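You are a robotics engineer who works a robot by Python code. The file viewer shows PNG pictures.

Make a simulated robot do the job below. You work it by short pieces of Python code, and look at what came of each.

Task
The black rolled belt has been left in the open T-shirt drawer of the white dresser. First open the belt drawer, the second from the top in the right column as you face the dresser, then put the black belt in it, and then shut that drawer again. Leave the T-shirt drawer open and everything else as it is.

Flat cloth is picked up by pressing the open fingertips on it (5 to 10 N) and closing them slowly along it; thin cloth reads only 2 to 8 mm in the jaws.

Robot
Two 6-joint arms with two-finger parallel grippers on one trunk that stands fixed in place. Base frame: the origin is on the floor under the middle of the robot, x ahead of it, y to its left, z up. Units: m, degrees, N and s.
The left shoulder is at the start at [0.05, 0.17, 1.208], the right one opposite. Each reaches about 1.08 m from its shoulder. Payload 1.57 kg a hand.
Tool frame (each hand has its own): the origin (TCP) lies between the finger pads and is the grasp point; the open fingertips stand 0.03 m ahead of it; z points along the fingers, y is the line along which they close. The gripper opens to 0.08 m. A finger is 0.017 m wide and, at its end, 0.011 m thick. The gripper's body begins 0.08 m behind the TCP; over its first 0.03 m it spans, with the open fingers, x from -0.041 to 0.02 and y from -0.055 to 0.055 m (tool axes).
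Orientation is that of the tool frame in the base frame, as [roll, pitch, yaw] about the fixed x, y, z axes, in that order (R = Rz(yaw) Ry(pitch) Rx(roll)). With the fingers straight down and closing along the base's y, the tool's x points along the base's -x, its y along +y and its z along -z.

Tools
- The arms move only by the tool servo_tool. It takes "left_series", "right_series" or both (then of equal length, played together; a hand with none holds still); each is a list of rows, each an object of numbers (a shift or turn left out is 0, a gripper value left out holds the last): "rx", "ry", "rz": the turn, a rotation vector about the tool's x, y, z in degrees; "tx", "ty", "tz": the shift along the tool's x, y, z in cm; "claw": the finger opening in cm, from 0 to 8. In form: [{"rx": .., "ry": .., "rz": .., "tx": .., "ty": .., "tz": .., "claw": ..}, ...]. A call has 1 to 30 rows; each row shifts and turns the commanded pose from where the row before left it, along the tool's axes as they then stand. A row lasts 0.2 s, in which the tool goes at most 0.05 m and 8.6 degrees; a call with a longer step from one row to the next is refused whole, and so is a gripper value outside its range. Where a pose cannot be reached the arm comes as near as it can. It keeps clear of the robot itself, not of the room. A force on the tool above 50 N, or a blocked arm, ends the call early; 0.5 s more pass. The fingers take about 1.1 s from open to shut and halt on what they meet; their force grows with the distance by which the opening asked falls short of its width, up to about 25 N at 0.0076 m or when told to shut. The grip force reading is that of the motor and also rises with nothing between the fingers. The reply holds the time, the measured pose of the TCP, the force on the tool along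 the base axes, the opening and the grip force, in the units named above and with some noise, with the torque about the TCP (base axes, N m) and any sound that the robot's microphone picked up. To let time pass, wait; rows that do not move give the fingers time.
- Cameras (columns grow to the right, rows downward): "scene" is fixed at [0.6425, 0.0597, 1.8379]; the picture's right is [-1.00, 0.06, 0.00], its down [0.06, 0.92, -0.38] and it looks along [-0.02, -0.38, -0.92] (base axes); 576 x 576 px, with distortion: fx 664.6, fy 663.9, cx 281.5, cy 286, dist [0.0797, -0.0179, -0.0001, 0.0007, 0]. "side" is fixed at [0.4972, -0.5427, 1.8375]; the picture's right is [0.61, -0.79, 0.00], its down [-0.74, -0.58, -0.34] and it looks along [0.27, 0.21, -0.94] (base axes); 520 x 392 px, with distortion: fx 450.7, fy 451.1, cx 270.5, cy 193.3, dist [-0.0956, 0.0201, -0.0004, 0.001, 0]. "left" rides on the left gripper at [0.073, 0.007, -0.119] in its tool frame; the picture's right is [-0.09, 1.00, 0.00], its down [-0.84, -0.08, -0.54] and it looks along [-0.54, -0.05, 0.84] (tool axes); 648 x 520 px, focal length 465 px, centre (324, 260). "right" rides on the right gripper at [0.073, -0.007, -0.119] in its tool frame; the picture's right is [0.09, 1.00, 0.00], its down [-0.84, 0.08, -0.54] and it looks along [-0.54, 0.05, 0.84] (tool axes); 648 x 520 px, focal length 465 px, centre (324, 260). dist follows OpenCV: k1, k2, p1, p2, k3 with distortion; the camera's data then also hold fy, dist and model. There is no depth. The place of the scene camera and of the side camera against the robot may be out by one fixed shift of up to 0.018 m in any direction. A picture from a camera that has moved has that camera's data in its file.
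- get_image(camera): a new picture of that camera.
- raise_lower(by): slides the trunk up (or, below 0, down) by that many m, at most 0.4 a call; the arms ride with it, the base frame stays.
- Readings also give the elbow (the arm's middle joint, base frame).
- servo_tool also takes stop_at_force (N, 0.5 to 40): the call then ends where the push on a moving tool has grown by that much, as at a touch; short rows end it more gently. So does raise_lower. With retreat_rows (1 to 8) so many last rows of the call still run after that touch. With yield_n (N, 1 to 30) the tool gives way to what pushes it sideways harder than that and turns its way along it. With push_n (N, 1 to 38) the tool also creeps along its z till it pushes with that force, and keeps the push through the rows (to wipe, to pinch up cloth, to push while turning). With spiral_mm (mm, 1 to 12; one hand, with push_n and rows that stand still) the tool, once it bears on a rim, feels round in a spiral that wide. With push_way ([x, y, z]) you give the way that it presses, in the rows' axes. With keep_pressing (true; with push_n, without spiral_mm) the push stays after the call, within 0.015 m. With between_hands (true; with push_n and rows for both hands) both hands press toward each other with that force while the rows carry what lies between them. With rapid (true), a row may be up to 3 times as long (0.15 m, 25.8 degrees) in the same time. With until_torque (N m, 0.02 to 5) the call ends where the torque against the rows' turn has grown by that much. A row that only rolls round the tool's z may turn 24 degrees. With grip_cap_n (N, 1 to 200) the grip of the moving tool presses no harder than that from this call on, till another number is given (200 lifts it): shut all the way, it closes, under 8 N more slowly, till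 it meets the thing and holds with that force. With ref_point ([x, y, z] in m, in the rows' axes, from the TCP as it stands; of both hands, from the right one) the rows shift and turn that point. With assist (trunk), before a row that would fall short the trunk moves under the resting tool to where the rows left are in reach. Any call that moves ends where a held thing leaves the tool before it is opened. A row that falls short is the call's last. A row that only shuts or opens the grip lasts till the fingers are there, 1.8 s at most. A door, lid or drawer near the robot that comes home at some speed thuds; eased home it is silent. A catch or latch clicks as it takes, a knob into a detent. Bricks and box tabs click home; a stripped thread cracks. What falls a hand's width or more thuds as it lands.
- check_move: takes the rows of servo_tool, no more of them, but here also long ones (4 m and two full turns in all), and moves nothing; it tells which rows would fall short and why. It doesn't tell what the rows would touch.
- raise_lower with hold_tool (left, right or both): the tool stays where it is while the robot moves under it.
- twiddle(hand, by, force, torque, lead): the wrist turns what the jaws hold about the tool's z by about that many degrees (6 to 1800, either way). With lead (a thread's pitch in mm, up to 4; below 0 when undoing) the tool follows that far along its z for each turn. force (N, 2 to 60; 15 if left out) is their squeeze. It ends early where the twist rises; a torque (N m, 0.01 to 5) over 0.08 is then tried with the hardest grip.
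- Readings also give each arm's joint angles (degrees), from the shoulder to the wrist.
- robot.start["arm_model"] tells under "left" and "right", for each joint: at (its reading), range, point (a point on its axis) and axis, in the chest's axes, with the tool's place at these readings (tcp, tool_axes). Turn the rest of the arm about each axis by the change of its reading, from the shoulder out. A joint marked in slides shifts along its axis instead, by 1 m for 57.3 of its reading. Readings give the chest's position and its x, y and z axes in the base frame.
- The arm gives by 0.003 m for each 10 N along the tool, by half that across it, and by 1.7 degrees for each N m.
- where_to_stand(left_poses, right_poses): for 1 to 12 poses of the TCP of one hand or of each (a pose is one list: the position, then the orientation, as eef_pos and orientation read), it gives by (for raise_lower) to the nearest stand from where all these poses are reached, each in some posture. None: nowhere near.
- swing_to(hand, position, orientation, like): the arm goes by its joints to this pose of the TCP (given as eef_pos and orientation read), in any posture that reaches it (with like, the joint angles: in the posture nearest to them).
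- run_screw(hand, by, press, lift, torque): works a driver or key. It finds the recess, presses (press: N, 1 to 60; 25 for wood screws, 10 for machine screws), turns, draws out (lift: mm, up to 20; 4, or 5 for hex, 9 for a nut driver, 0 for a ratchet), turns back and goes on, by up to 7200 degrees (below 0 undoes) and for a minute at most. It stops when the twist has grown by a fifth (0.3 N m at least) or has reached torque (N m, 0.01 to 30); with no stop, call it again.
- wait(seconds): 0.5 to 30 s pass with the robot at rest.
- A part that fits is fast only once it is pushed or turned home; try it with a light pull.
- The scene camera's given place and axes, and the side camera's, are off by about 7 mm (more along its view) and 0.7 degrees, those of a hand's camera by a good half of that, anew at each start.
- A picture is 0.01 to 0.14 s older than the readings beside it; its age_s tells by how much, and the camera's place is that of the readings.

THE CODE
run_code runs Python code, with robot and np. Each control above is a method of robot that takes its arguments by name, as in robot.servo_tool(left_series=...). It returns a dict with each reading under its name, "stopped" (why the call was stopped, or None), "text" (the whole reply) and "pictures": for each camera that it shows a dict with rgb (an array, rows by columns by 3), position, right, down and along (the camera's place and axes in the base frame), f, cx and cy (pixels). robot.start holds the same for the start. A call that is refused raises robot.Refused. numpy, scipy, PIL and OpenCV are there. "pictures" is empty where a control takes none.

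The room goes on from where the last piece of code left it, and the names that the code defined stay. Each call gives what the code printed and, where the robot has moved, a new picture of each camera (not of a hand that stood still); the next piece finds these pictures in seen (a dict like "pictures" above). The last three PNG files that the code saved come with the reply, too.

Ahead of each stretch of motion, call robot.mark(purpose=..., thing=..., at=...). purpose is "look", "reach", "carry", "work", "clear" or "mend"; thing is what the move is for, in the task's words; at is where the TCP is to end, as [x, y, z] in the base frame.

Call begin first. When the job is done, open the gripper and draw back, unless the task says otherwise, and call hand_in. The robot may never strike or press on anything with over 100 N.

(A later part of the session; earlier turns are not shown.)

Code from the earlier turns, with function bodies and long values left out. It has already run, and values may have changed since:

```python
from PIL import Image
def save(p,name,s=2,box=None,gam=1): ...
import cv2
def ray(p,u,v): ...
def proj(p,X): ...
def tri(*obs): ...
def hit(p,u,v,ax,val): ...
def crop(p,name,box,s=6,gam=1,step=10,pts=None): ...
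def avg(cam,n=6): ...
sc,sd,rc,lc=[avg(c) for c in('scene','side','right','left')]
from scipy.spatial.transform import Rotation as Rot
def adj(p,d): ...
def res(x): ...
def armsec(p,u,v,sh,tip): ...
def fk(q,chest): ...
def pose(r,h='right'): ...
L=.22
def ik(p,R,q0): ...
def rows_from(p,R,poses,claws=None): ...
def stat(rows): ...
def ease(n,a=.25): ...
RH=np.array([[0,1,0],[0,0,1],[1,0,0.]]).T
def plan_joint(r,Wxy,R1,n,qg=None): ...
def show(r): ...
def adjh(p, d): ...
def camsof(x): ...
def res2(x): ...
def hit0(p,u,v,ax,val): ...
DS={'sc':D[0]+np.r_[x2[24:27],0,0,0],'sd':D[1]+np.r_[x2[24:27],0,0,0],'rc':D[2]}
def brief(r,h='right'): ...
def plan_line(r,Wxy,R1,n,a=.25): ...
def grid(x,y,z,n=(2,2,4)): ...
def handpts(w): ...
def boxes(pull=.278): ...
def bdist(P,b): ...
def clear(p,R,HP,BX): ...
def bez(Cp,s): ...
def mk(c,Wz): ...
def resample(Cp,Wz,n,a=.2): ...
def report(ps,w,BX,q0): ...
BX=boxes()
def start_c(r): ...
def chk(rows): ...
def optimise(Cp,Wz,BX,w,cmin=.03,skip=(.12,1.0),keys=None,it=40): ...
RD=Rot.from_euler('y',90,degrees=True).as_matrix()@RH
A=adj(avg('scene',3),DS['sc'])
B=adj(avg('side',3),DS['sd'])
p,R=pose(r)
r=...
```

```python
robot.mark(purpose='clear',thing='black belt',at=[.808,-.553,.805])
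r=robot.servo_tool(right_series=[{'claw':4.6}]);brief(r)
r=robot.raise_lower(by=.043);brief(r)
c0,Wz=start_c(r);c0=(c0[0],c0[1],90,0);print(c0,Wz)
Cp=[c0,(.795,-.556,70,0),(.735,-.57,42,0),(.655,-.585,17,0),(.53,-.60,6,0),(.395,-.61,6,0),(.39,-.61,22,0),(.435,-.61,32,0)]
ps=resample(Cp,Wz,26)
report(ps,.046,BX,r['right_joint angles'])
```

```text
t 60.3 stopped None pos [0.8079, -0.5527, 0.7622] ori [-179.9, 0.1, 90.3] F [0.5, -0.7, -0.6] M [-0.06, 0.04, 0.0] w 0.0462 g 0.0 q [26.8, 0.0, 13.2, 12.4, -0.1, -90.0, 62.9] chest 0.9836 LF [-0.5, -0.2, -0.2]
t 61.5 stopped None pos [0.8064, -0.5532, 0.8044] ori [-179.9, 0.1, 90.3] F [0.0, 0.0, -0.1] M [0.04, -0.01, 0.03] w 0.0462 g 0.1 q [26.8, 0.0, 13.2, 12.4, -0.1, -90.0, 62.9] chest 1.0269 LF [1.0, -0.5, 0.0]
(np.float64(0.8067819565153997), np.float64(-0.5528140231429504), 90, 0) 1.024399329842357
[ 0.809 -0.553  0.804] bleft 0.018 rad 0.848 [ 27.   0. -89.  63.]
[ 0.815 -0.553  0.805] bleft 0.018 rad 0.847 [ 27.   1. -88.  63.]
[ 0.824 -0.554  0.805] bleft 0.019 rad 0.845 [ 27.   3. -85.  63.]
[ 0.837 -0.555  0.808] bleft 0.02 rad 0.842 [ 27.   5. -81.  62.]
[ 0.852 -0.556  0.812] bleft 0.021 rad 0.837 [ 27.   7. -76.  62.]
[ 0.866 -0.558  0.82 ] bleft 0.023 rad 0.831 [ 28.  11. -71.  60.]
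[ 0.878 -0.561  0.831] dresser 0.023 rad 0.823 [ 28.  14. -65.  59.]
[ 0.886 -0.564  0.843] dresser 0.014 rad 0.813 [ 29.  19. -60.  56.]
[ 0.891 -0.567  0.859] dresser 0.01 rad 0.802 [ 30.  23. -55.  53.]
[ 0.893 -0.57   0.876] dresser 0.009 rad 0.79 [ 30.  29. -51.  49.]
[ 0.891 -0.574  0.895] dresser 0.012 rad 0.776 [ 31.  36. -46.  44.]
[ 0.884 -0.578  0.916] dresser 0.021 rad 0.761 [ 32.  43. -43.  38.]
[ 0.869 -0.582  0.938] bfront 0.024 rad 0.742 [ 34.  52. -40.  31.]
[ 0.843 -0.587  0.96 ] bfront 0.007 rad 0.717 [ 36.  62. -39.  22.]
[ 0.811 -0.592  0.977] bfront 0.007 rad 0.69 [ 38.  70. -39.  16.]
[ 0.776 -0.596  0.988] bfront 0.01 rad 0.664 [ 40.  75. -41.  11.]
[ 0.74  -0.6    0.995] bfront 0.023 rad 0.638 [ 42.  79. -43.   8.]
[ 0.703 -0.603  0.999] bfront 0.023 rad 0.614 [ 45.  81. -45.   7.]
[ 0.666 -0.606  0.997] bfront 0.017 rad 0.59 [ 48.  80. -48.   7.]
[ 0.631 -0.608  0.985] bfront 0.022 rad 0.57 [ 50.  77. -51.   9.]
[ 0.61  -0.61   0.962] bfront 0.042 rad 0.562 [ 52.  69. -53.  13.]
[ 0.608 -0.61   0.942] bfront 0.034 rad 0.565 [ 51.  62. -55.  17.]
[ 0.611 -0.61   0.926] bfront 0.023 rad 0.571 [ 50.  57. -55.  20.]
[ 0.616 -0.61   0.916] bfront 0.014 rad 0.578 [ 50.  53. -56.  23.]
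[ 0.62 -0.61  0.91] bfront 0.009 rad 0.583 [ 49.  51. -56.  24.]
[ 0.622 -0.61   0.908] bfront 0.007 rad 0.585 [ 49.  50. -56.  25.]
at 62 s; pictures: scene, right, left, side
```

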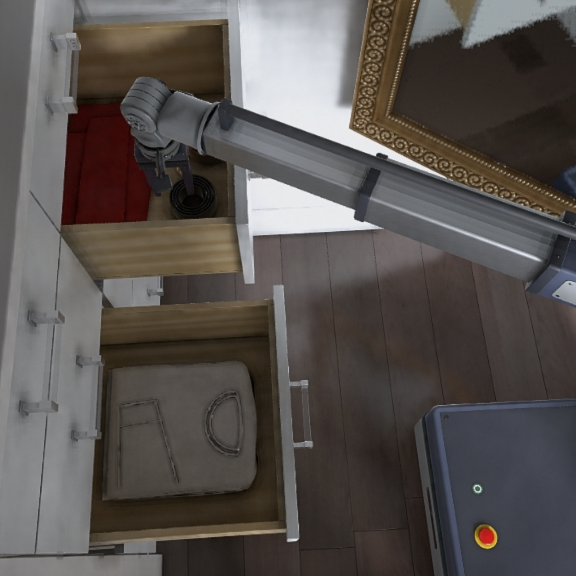

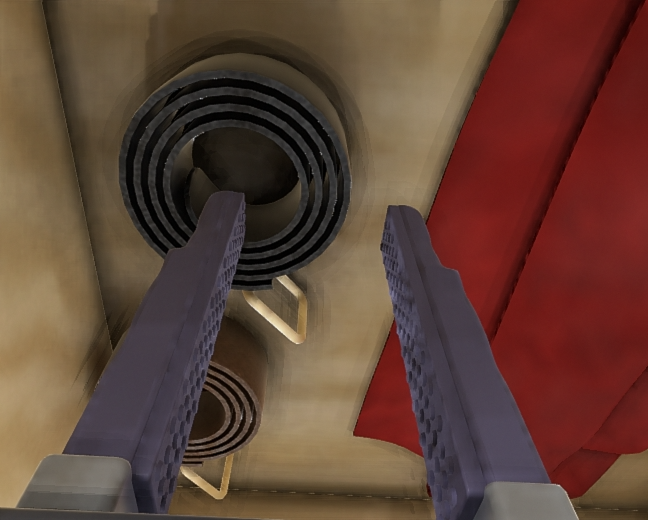

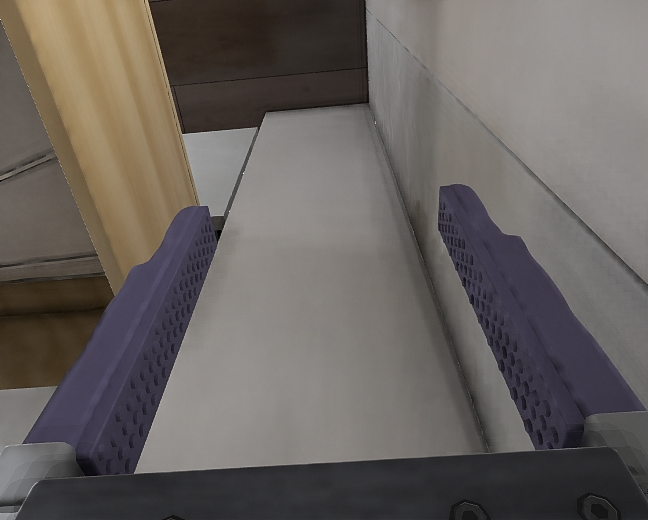

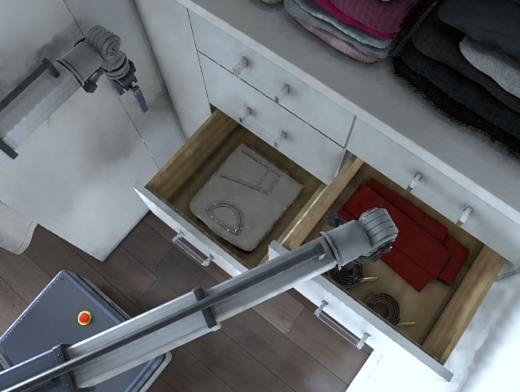

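```python
BX2=dict(BX);BX2['bfront']=(.674,.694,-.84,-.40,.685,.937);BX2['binner']=(.69,.708,-.82,-.41,.70,.91);BX2['dresser']=(.946,1.4,-.85,.24,0,1.08)
Cp=[c0,(.785,-.558,74,0),(.72,-.57,48,0),(.665,-.58,24,0),(.60,-.592,8,0),(.50,-.603,4,0),(.395,-.61,7,0),(.39,-.61,22,0),(.425,-.61,32,0)]
Co=optimise(Cp,Wz,BX2,.008,cmin=.028,skip=(.05,1.0),keys=['bfront','binner','dresser','hr1'],it=15);print(Co.round(3).tolist())
ps=resample(Co,Wz,27)
report(ps,.008,BX2,r['right_joint angles'])
p,R=pose(r)
cl=list(4.6-4.0*ease(8))+[.6]*19
for dz in(-.001,0,.001,.002):
    rows=rows_from(p,R,[(a+[0,0,dz],b) for a,b in ps],cl);print(dz,chk(rows)[:150])
print(stat(rows))
```

```text
[[0.807, -0.553, 90.0, 0.0], [0.781, -0.558, 75.182, 0.058], [0.726, -0.569, 47.226, 0.136], [0.651, -0.58, 16.699, 0.69], [0.613, -0.592, -1.459, -0.235], [0.5, -0.603, 2.628, -0.085], [0.396, -0.61, 6.65, -0.017], [0.403, -0.61, 23.715, 0.005], [0.425, -0.61, 32.0, 0.0]]
[ 0.808 -0.553  0.804] bleft 0.018 rad 0.847 [ 27.   0. -89.  63.]
[ 0.812 -0.554  0.805] bleft 0.019 rad 0.845 [ 27.   1. -88.  63.]
[ 0.818 -0.555  0.805] bleft 0.02 rad 0.84 [ 27.   3. -85.  63.]
[ 0.827 -0.556  0.808] bleft 0.021 rad 0.834 [ 28.   5. -81.  62.]
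[ 0.838 -0.558  0.812] bleft 0.024 rad 0.826 [ 28.   7. -76.  61.]
[ 0.849 -0.561  0.821] bleft 0.026 rad 0.816 [ 29.  11. -71.  59.]
[ 0.859 -0.563  0.832] bleft 0.029 rad 0.806 [ 29.  15. -65.  57.]
[ 0.867 -0.566  0.845] bleft 0.032 rad 0.795 [ 30.  20. -60.  55.]
[ 0.872 -0.568  0.861] bleft 0.035 rad 0.784 [ 31.  25. -55.  51.]
[ 0.875 -0.571  0.879] bfront 0.035 rad 0.772 [ 31.  31. -50.  47.]
[ 0.876 -0.573  0.9  ] bfront 0.032 rad 0.761 [ 32.  38. -46.  42.]
[ 0.873 -0.575  0.921] bfront 0.029 rad 0.749 [ 33.  46. -42.  35.]
[ 0.868 -0.578  0.945] bfront 0.028 rad 0.737 [ 34.  55. -40.  28.]
[ 0.86  -0.581  0.969] hr1 0.029 rad 0.726 [ 35.  66. -38.  20.]
[ 0.848 -0.586  0.994] bfront 0.03 rad 0.714 [ 36.  77. -37.  11.]
[ 0.819 -0.592  1.016] bfront 0.029 rad 0.693 [ 38.  86. -38.   3.]
[ 0.781 -0.597  1.021] bfront 0.03 rad 0.666 [ 40.  88. -40.   1.]
[ 0.743 -0.601  1.017] bfront 0.031 rad 0.64 [ 42.  87. -42.   2.]
[ 0.705 -0.604  1.012] bfront 0.056 rad 0.614 [ 45.  85. -45.   3.]
[ 0.667 -0.606  1.004] bfront 0.044 rad 0.59 [ 48.  83. -48.   5.]
[ 0.633 -0.609  0.987] bfront 0.029 rad 0.571 [ 50.  77. -51.   8.]
[ 0.617 -0.609  0.962] bfront 0.032 rad 0.565 [ 51.  69. -53.  13.]
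[ 0.611 -0.61   0.942] bfront 0.03 rad 0.567 [ 51.  62. -54.  17.]
[ 0.61  -0.61   0.926] bfront 0.028 rad 0.57 [ 50.  57. -55.  20.]
[ 0.61  -0.61   0.916] bfront 0.028 rad 0.574 [ 50.  54. -56.  23.]
[ 0.611 -0.61   0.91 ] bfront 0.027 rad 0.577 [ 50.  51. -56.  24.]
[ 0.612 -0.61   0.908] bfront 0.026 rad 0.578 [ 50.  51. -57.  24.]
-0.001 every row is in reach
0 every row is in reach
0.001 every row is in reach
0.002 right hand would fall short: row 4, 7, 9, 10, 11, 12, 13, 14, 15, 16, 17, 18, 19, 20, 21, 22, 24, 25, 26 (row 4: the arm is stretched; short by 0.01 m
(27, np.float64(3.88), np.float64(6.67))
at 62 s; pictures: scene, side
```

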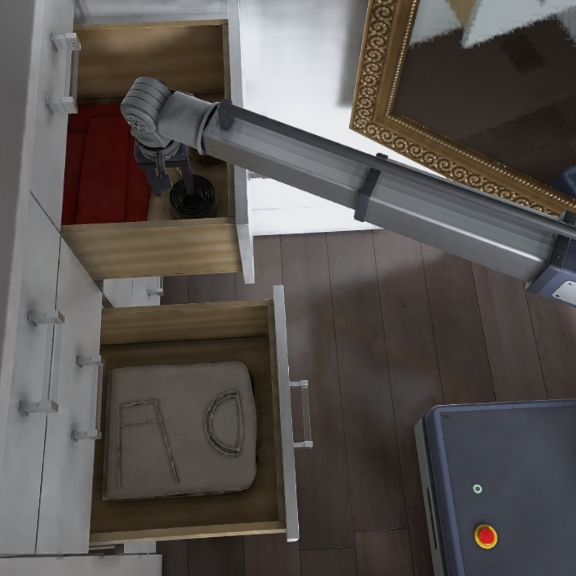

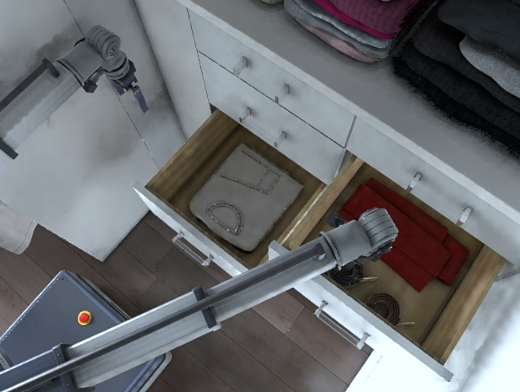

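```python
rows=rows_from(p,R,[(a+[0,0,-.001],b) for a,b in ps],cl)
robot.mark(purpose='reach',thing='belt drawer',at=[.612,-.61,.907])
r=robot.servo_tool(right_series=rows);brief(r)
```

```text
t 66.6 stopped None pos [0.6575, -0.6088, 1.0004] ori [96.5, -0.3, 89.9] F [0.0, 0.5, 0.6] M [0.01, 0.0, -0.05] w 0.0057 g 0.1 q [48.4, 0.0, 5.6, 5.0, 81.3, -48.7, 6.1] chest 1.0269 LF [0.3, -0.3, -0.1]
  > right hand out of reach, approached as far as the arm can: row 21 (row 21: the arm can't take that pose from this posture; short by 0.031 m and 3.0 degrees)
at 67 s; pictures: scene, right, side
```

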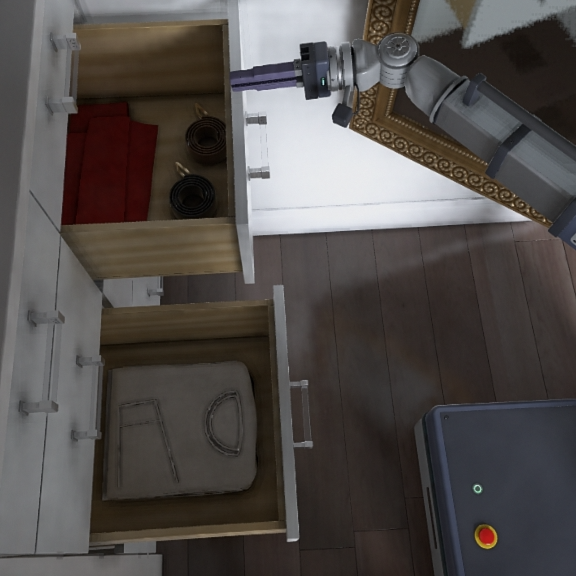

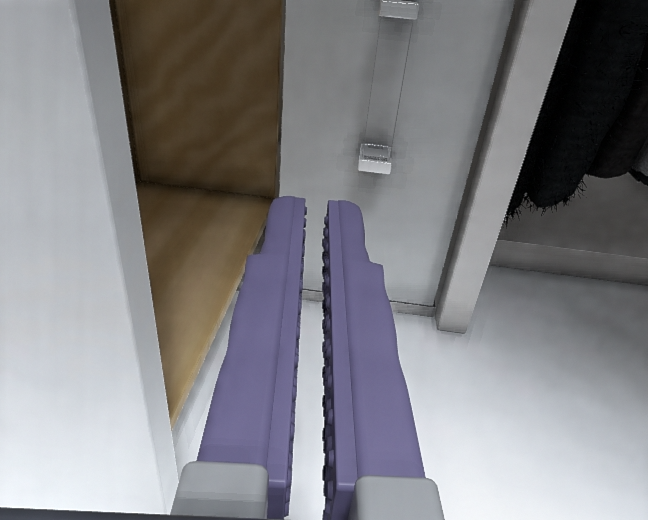

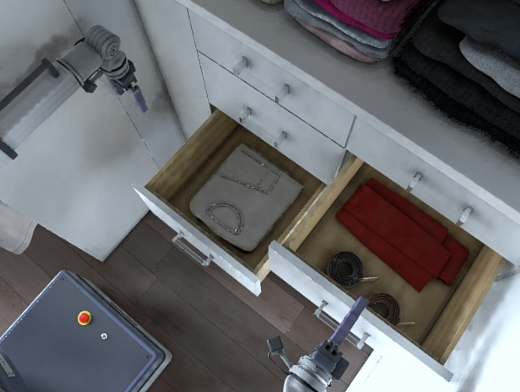

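```python
def band(p,R,pe,Re):
    ok=[dz for dz in np.arange(-.008,.0081,.001) if chk(rows_from(p,R,[(pe+[0,0,dz],Re)])).startswith('every')]
    return (min(ok),max(ok)) if ok else None
p,R=pose(r);c0,Wz=start_c(r);print(c0,Wz)
Cp=[c0,(.398,-.61,9,0),(.40,-.61,23,0),(.425,-.61,32,0)]
ps=resample(Cp,Wz,9,.3)
report(ps,.008,BX2,r['right_joint angles'])
print(band(p,R,*ps[0]),band(p,R,*ps[3]),band(p,R,*ps[-1]))
print(band(p,R,*mk(np.array([.74,-.61,32,0]),Wz)))
```

```text
(np.float64(0.43891429708521834), np.float64(-0.6085488959351054), np.float64(6.49991051539489), 0) 1.0253043656413776
[ 0.653 -0.609  0.999] bfront 0.039 rad 0.583 [ 49.  81. -49.   6.]
[ 0.641 -0.609  0.993] bfront 0.033 rad 0.576 [ 50.  79. -50.   7.]
[ 0.627 -0.61   0.979] bfront 0.027 rad 0.569 [ 51.  74. -52.  10.]
[ 0.618 -0.61   0.963] bfront 0.031 rad 0.567 [ 51.  69. -53.  13.]
[ 0.613 -0.61   0.948] bfront 0.031 rad 0.567 [ 51.  64. -54.  16.]
[ 0.611 -0.61   0.933] bfront 0.028 rad 0.569 [ 51.  59. -55.  19.]
[ 0.61  -0.61   0.919] bfront 0.028 rad 0.573 [ 50.  54. -56.  22.]
[ 0.611 -0.61   0.911] bfront 0.027 rad 0.577 [ 50.  52. -56.  24.]
[ 0.612 -0.61   0.909] bfront 0.026 rad 0.578 [ 50.  51. -57.  24.]
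(np.float64(-0.003), np.float64(0.002999999999999999)) (np.float64(-0.004), np.float64(0.002)) (np.float64(-0.004), np.float64(0.0010000000000000009))
(np.float64(-0.003), np.float64(0.002))
at 67 s; pictures: scene, side
```

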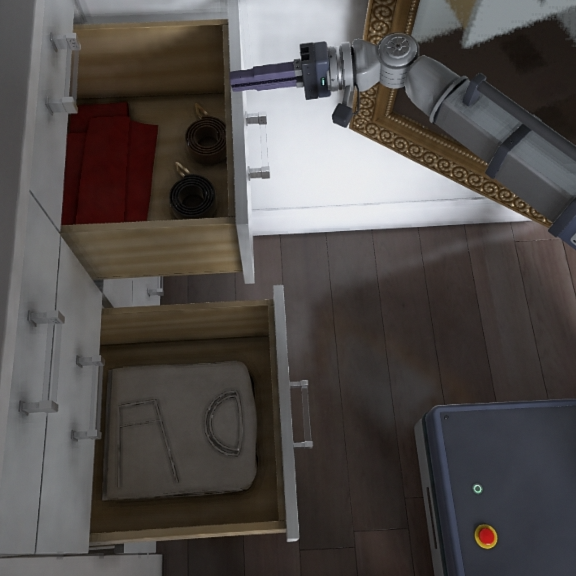

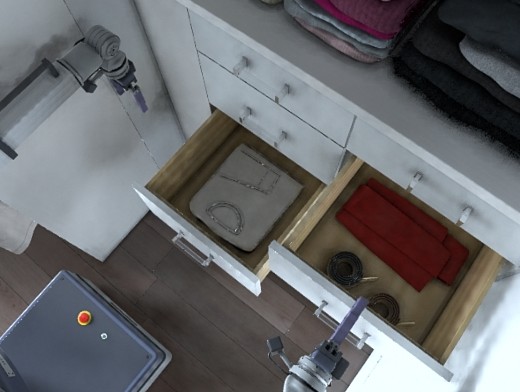

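```python
rows=rows_from(p,R,[(a+[0,0,-.0012*(i+1)/9],b) for i,(a,b) in enumerate(ps)])
robot.mark(purpose='reach',thing='belt drawer',at=[.612,-.61,.907])
r=robot.servo_tool(right_series=rows);brief(r)
p,R=pose(r)
if abs(p[0]-.612)<.006 and abs(p[2]-.908)<.006:
    RS_=Rot.from_euler('y',32,degrees=True).as_matrix()@RH
    tipx=(handpts(.006)@RS_.T)[:,0].max()
    xe=.953-.022-.03*np.cos(np.radians(32))-.014*np.sin(np.radians(32))
    ps=plan_line(r,[xe-L*RS_[0,2],-.61],RS_,20,.3)
    b=band(p,R,*ps[-1]);dz=sum(b)/2;print('xe',xe,b)
    rows=rows_from(p,R,[(a+[0,0,dz*s],c) for s,(a,c) in zip(ease(20,.3),ps)]);t=chk(rows);print(stat(rows),t,clear(*ps[-1],handpts(.006),BX2)['hr1'])
    if t.startswith('every'):
        robot.mark(purpose='work',thing='belt drawer',at=[.92,-.61,.907])
        r=robot.servo_tool(right_series=rows);brief(r)
```

```text
t 68.9 stopped None pos [0.612, -0.6074, 0.9093] ori [122.0, 0.2, 89.9] F [-1.2, -0.3, 0.6] M [0.03, 0.0, 0.02] w 0.0057 g 0.1 q [49.4, 0.0, 5.3, 4.7, 50.3, -56.3, 24.4] chest 1.0269 LF [0.6, 0.7, 0.8]
xe 0.8981396874160423 (np.float64(-0.002), np.float64(0.004))
(20, np.float64(2.04), np.float64(0.02)) every row is in reach 0.05758266370317082
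t 73.3 stopped None pos [0.898, -0.6078, 0.9075] ori [122.1, 0.2, 89.9] F [-2.9, 0.3, 0.1] M [0.0, 0.0, 0.01] w 0.0057 g 0.1 q [33.6, 0.0, 11.5, 10.9, 41.2, -45.1, 38.6] chest 1.0269 LF [-0.5, -0.1, 0.1]
at 73 s; pictures: scene, right, side
```

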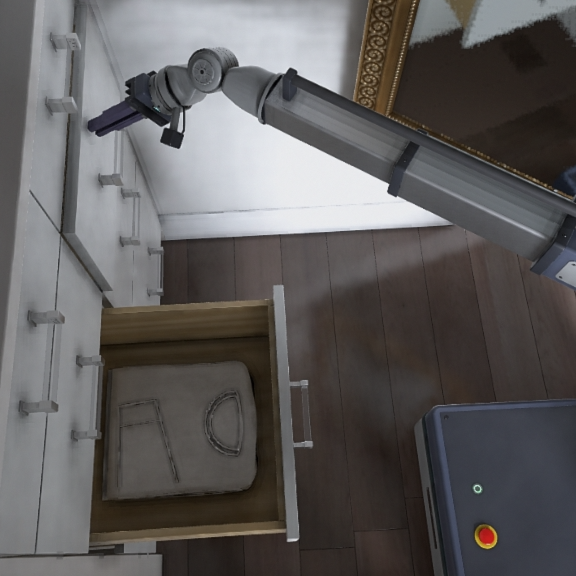

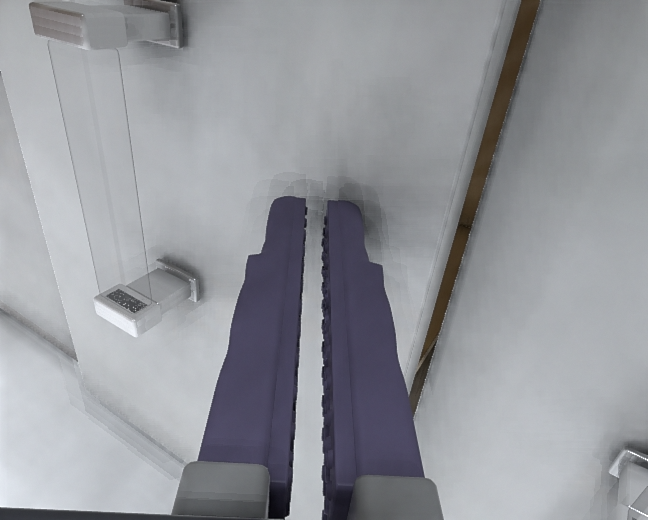

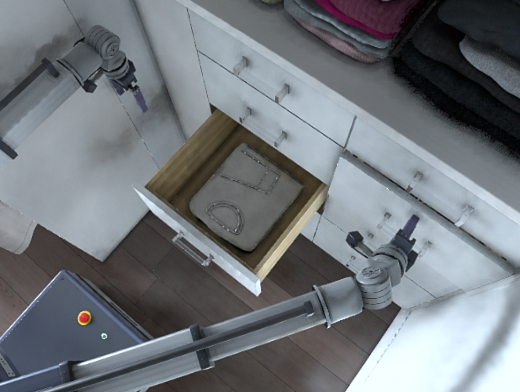

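```python
p,R=pose(r)
ps=[(p+[.003*(i+1),0,0],R) for i in range(12)]
rows=rows_from(p,R,ps);t=chk(rows);print(t)
if t.startswith('every'):
    robot.mark(purpose='work',thing='belt drawer',at=[.922,-.608,.907])
    r=robot.servo_tool(right_series=rows,stop_at_force=8);brief(r)
```

```text
every row is in reach
t 75.7 stopped stopped in row 9 (right hand): the force on the tool changed by as much as was asked; the commanded pose now lies on the row's line, as far along as the tool got pos [0.9171, -0.61, 0.909] ori [122.2, -0.4, 90.1] F [-3.1, 1.7, 0.3] M [-0.01, -0.01, 0.02] w 0.0055 g 0.0 q [33.0, 0.0, 12.1, 11.5, 41.1, -45.0, 39.5] chest 1.0269 LF [0.0, 0.4, 0.0]
  > heard: click
  > stopped in row 9 (right hand): the force on the tool changed by as much as was asked; the commanded pose now lies on the row's line, as far along as the tool got
at 76 s; pictures: scene, right, side
```

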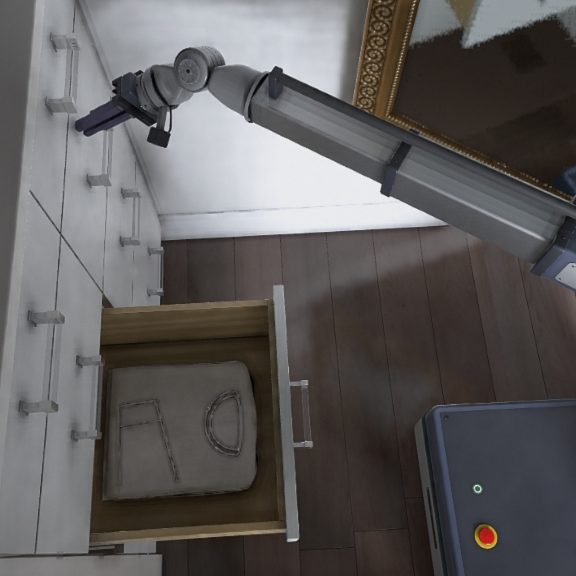

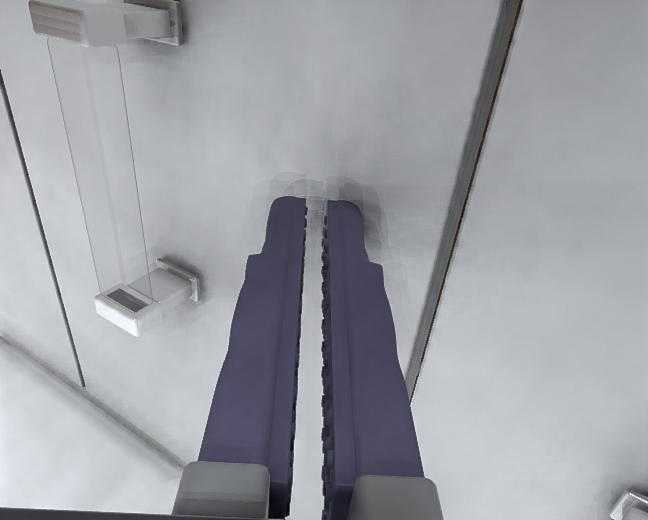

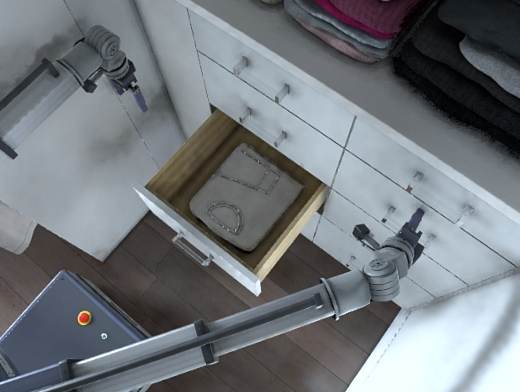

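```python
p,R=pose(r)
e=ease(10,.3);ps=[(p+[-.13*s,0,0],R) for s in e]
b=band(p,R,*ps[-1]);dz=sum(b)/2
rows=rows_from(p,R,[(a+[0,0,dz*s],c) for s,(a,c) in zip(e,ps)],[.6,.6,.6,1.5,3,4.5,6,7.5,8,8]);t=chk(rows);print(b,t)
if t.startswith('every'):
    robot.mark(purpose='clear',thing='belt drawer',at=[.787,-.61,.909])
    r=robot.servo_tool(right_series=rows);brief(r)
scE=avg('scene',5);sdE=avg('side',5)
box=(20,20,200,320)
Image.fromarray(np.hstack([q['rgb'][20:320,20:200] for q in(sc,scE)])).resize((1080,900),Image.BICUBIC).save('a.png')
d=np.abs(scE['rgb'].astype(int)-sc['rgb']).max(2);Image.fromarray(np.clip(d*5,0,255).astype(np.uint8)).resize((864,864)).save('b.png')
for nm,(x0,y0,x1,y1) in{'post':(84,172,114,190),'tshirt':(110,390,185,490),'tdrawer':(270,370,320,460)}.items():
    g=lambda q:cv2.cvtColor(q['rgb'],cv2.COLOR_RGB2GRAY).astype(np.float32)
    m=cv2.matchTemplate(g(scE)[y0-5:y1+5,x0-5:x1+5],g(sc)[y0:y1,x0:x1],cv2.TM_CCOEFF_NORMED);j,i=np.unravel_index(m.argmax(),m.shape)
    print(nm,i-5+.5*(m[j,i-1]-m[j,i+1])/(m[j,i-1]-2*m[j,i]+m[j,i+1]),j-5,m.max())
```

```text
(np.float64(-0.003), np.float64(0.002)) every row is in reach
t 77.9 stopped None pos [0.7886, -0.6105, 0.9089] ori [122.2, -0.1, 90.0] F [-0.4, 0.3, 0.5] M [0.01, 0.02, 0.02] w 0.08 g 0.0 q [38.7, 0.0, 9.0, 8.5, 44.9, -48.6, 33.6] chest 1.0269 LF [0.6, 0.4, 0.0]
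post -0.019277555868029594 0 0.9942908
tshirt -0.009026565589010715 0 0.9600408
tdrawer 0.010055662132799625 0 0.9925326
at 78 s; pictures: scene, right, side, a.png, b.png
```

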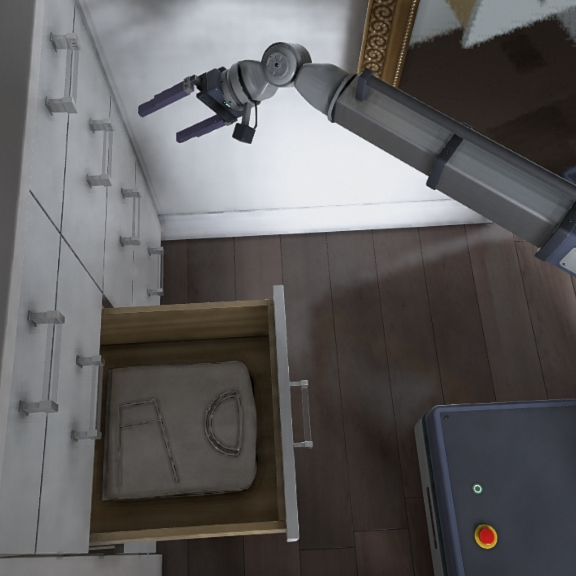

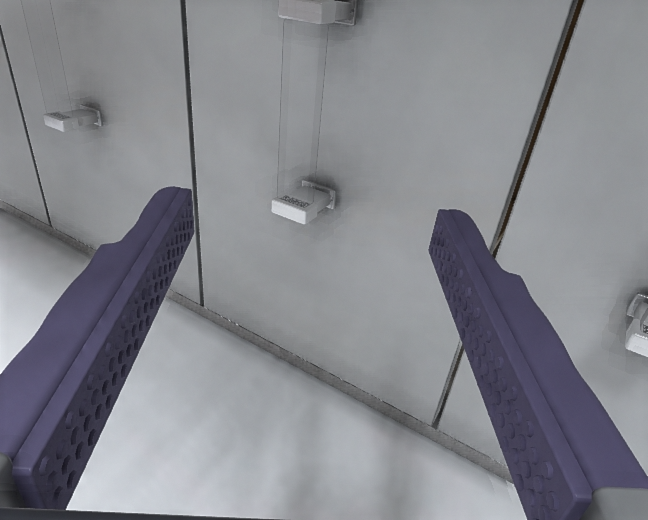

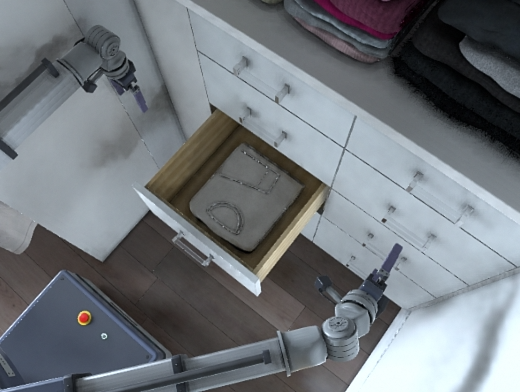

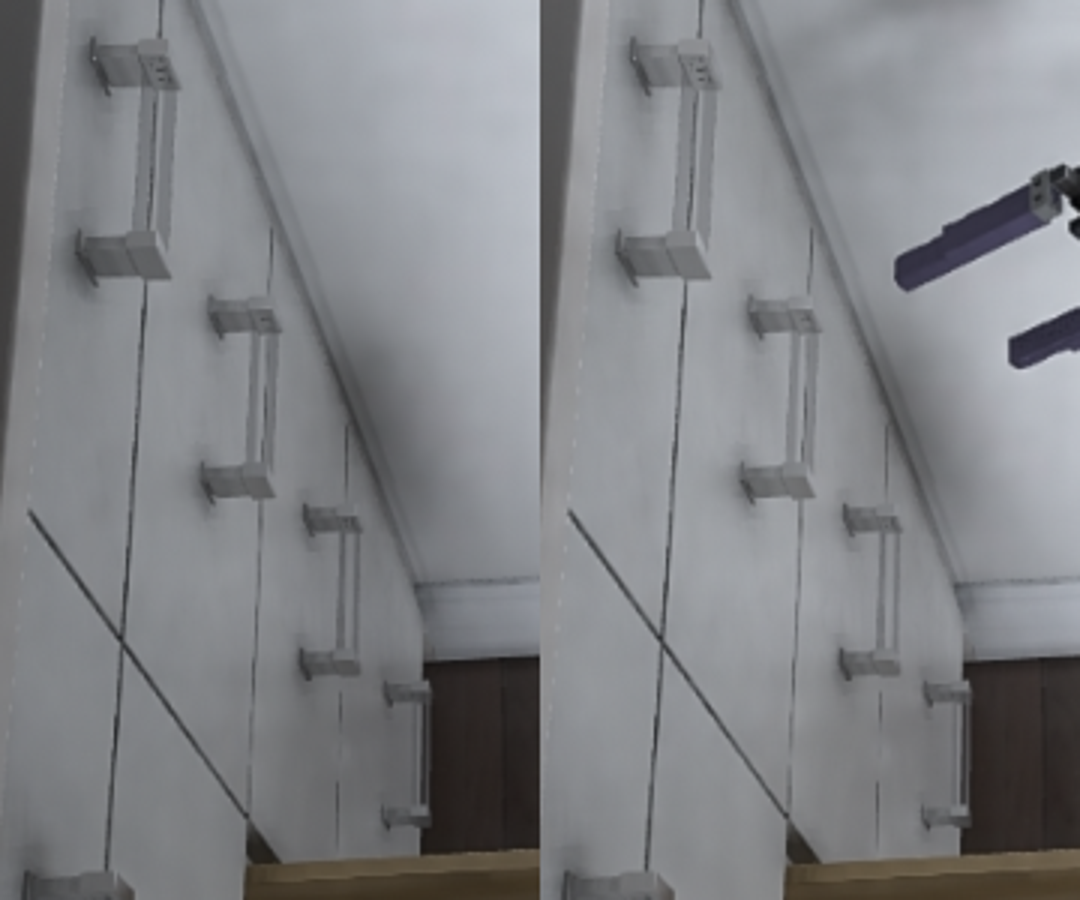

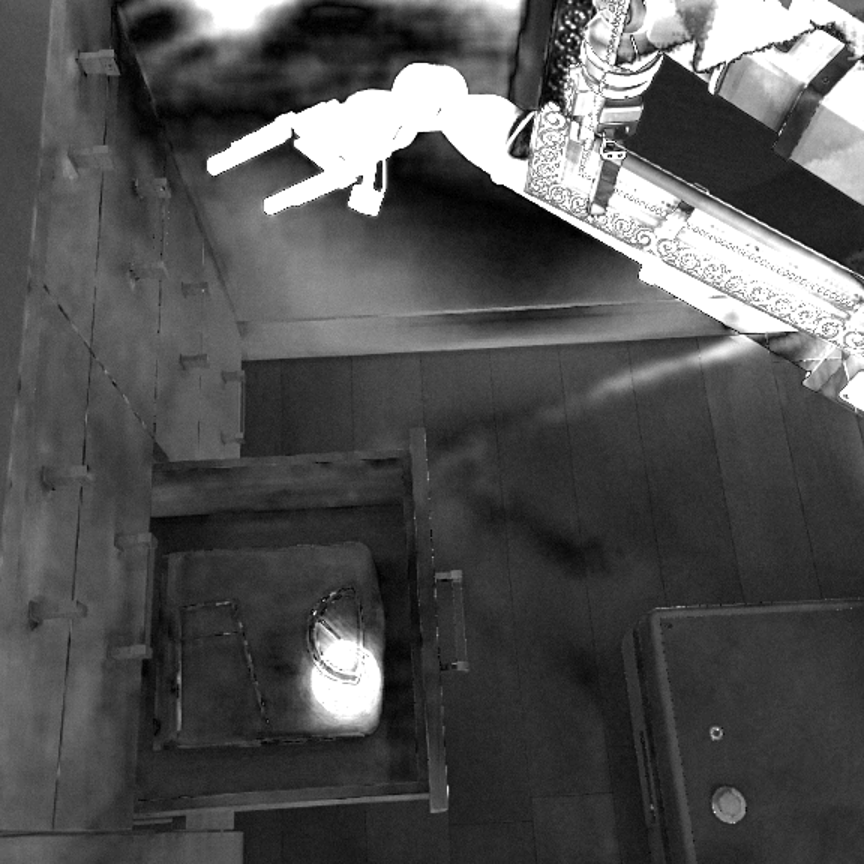

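Request:
hand_in()

```text
Handed in.
```

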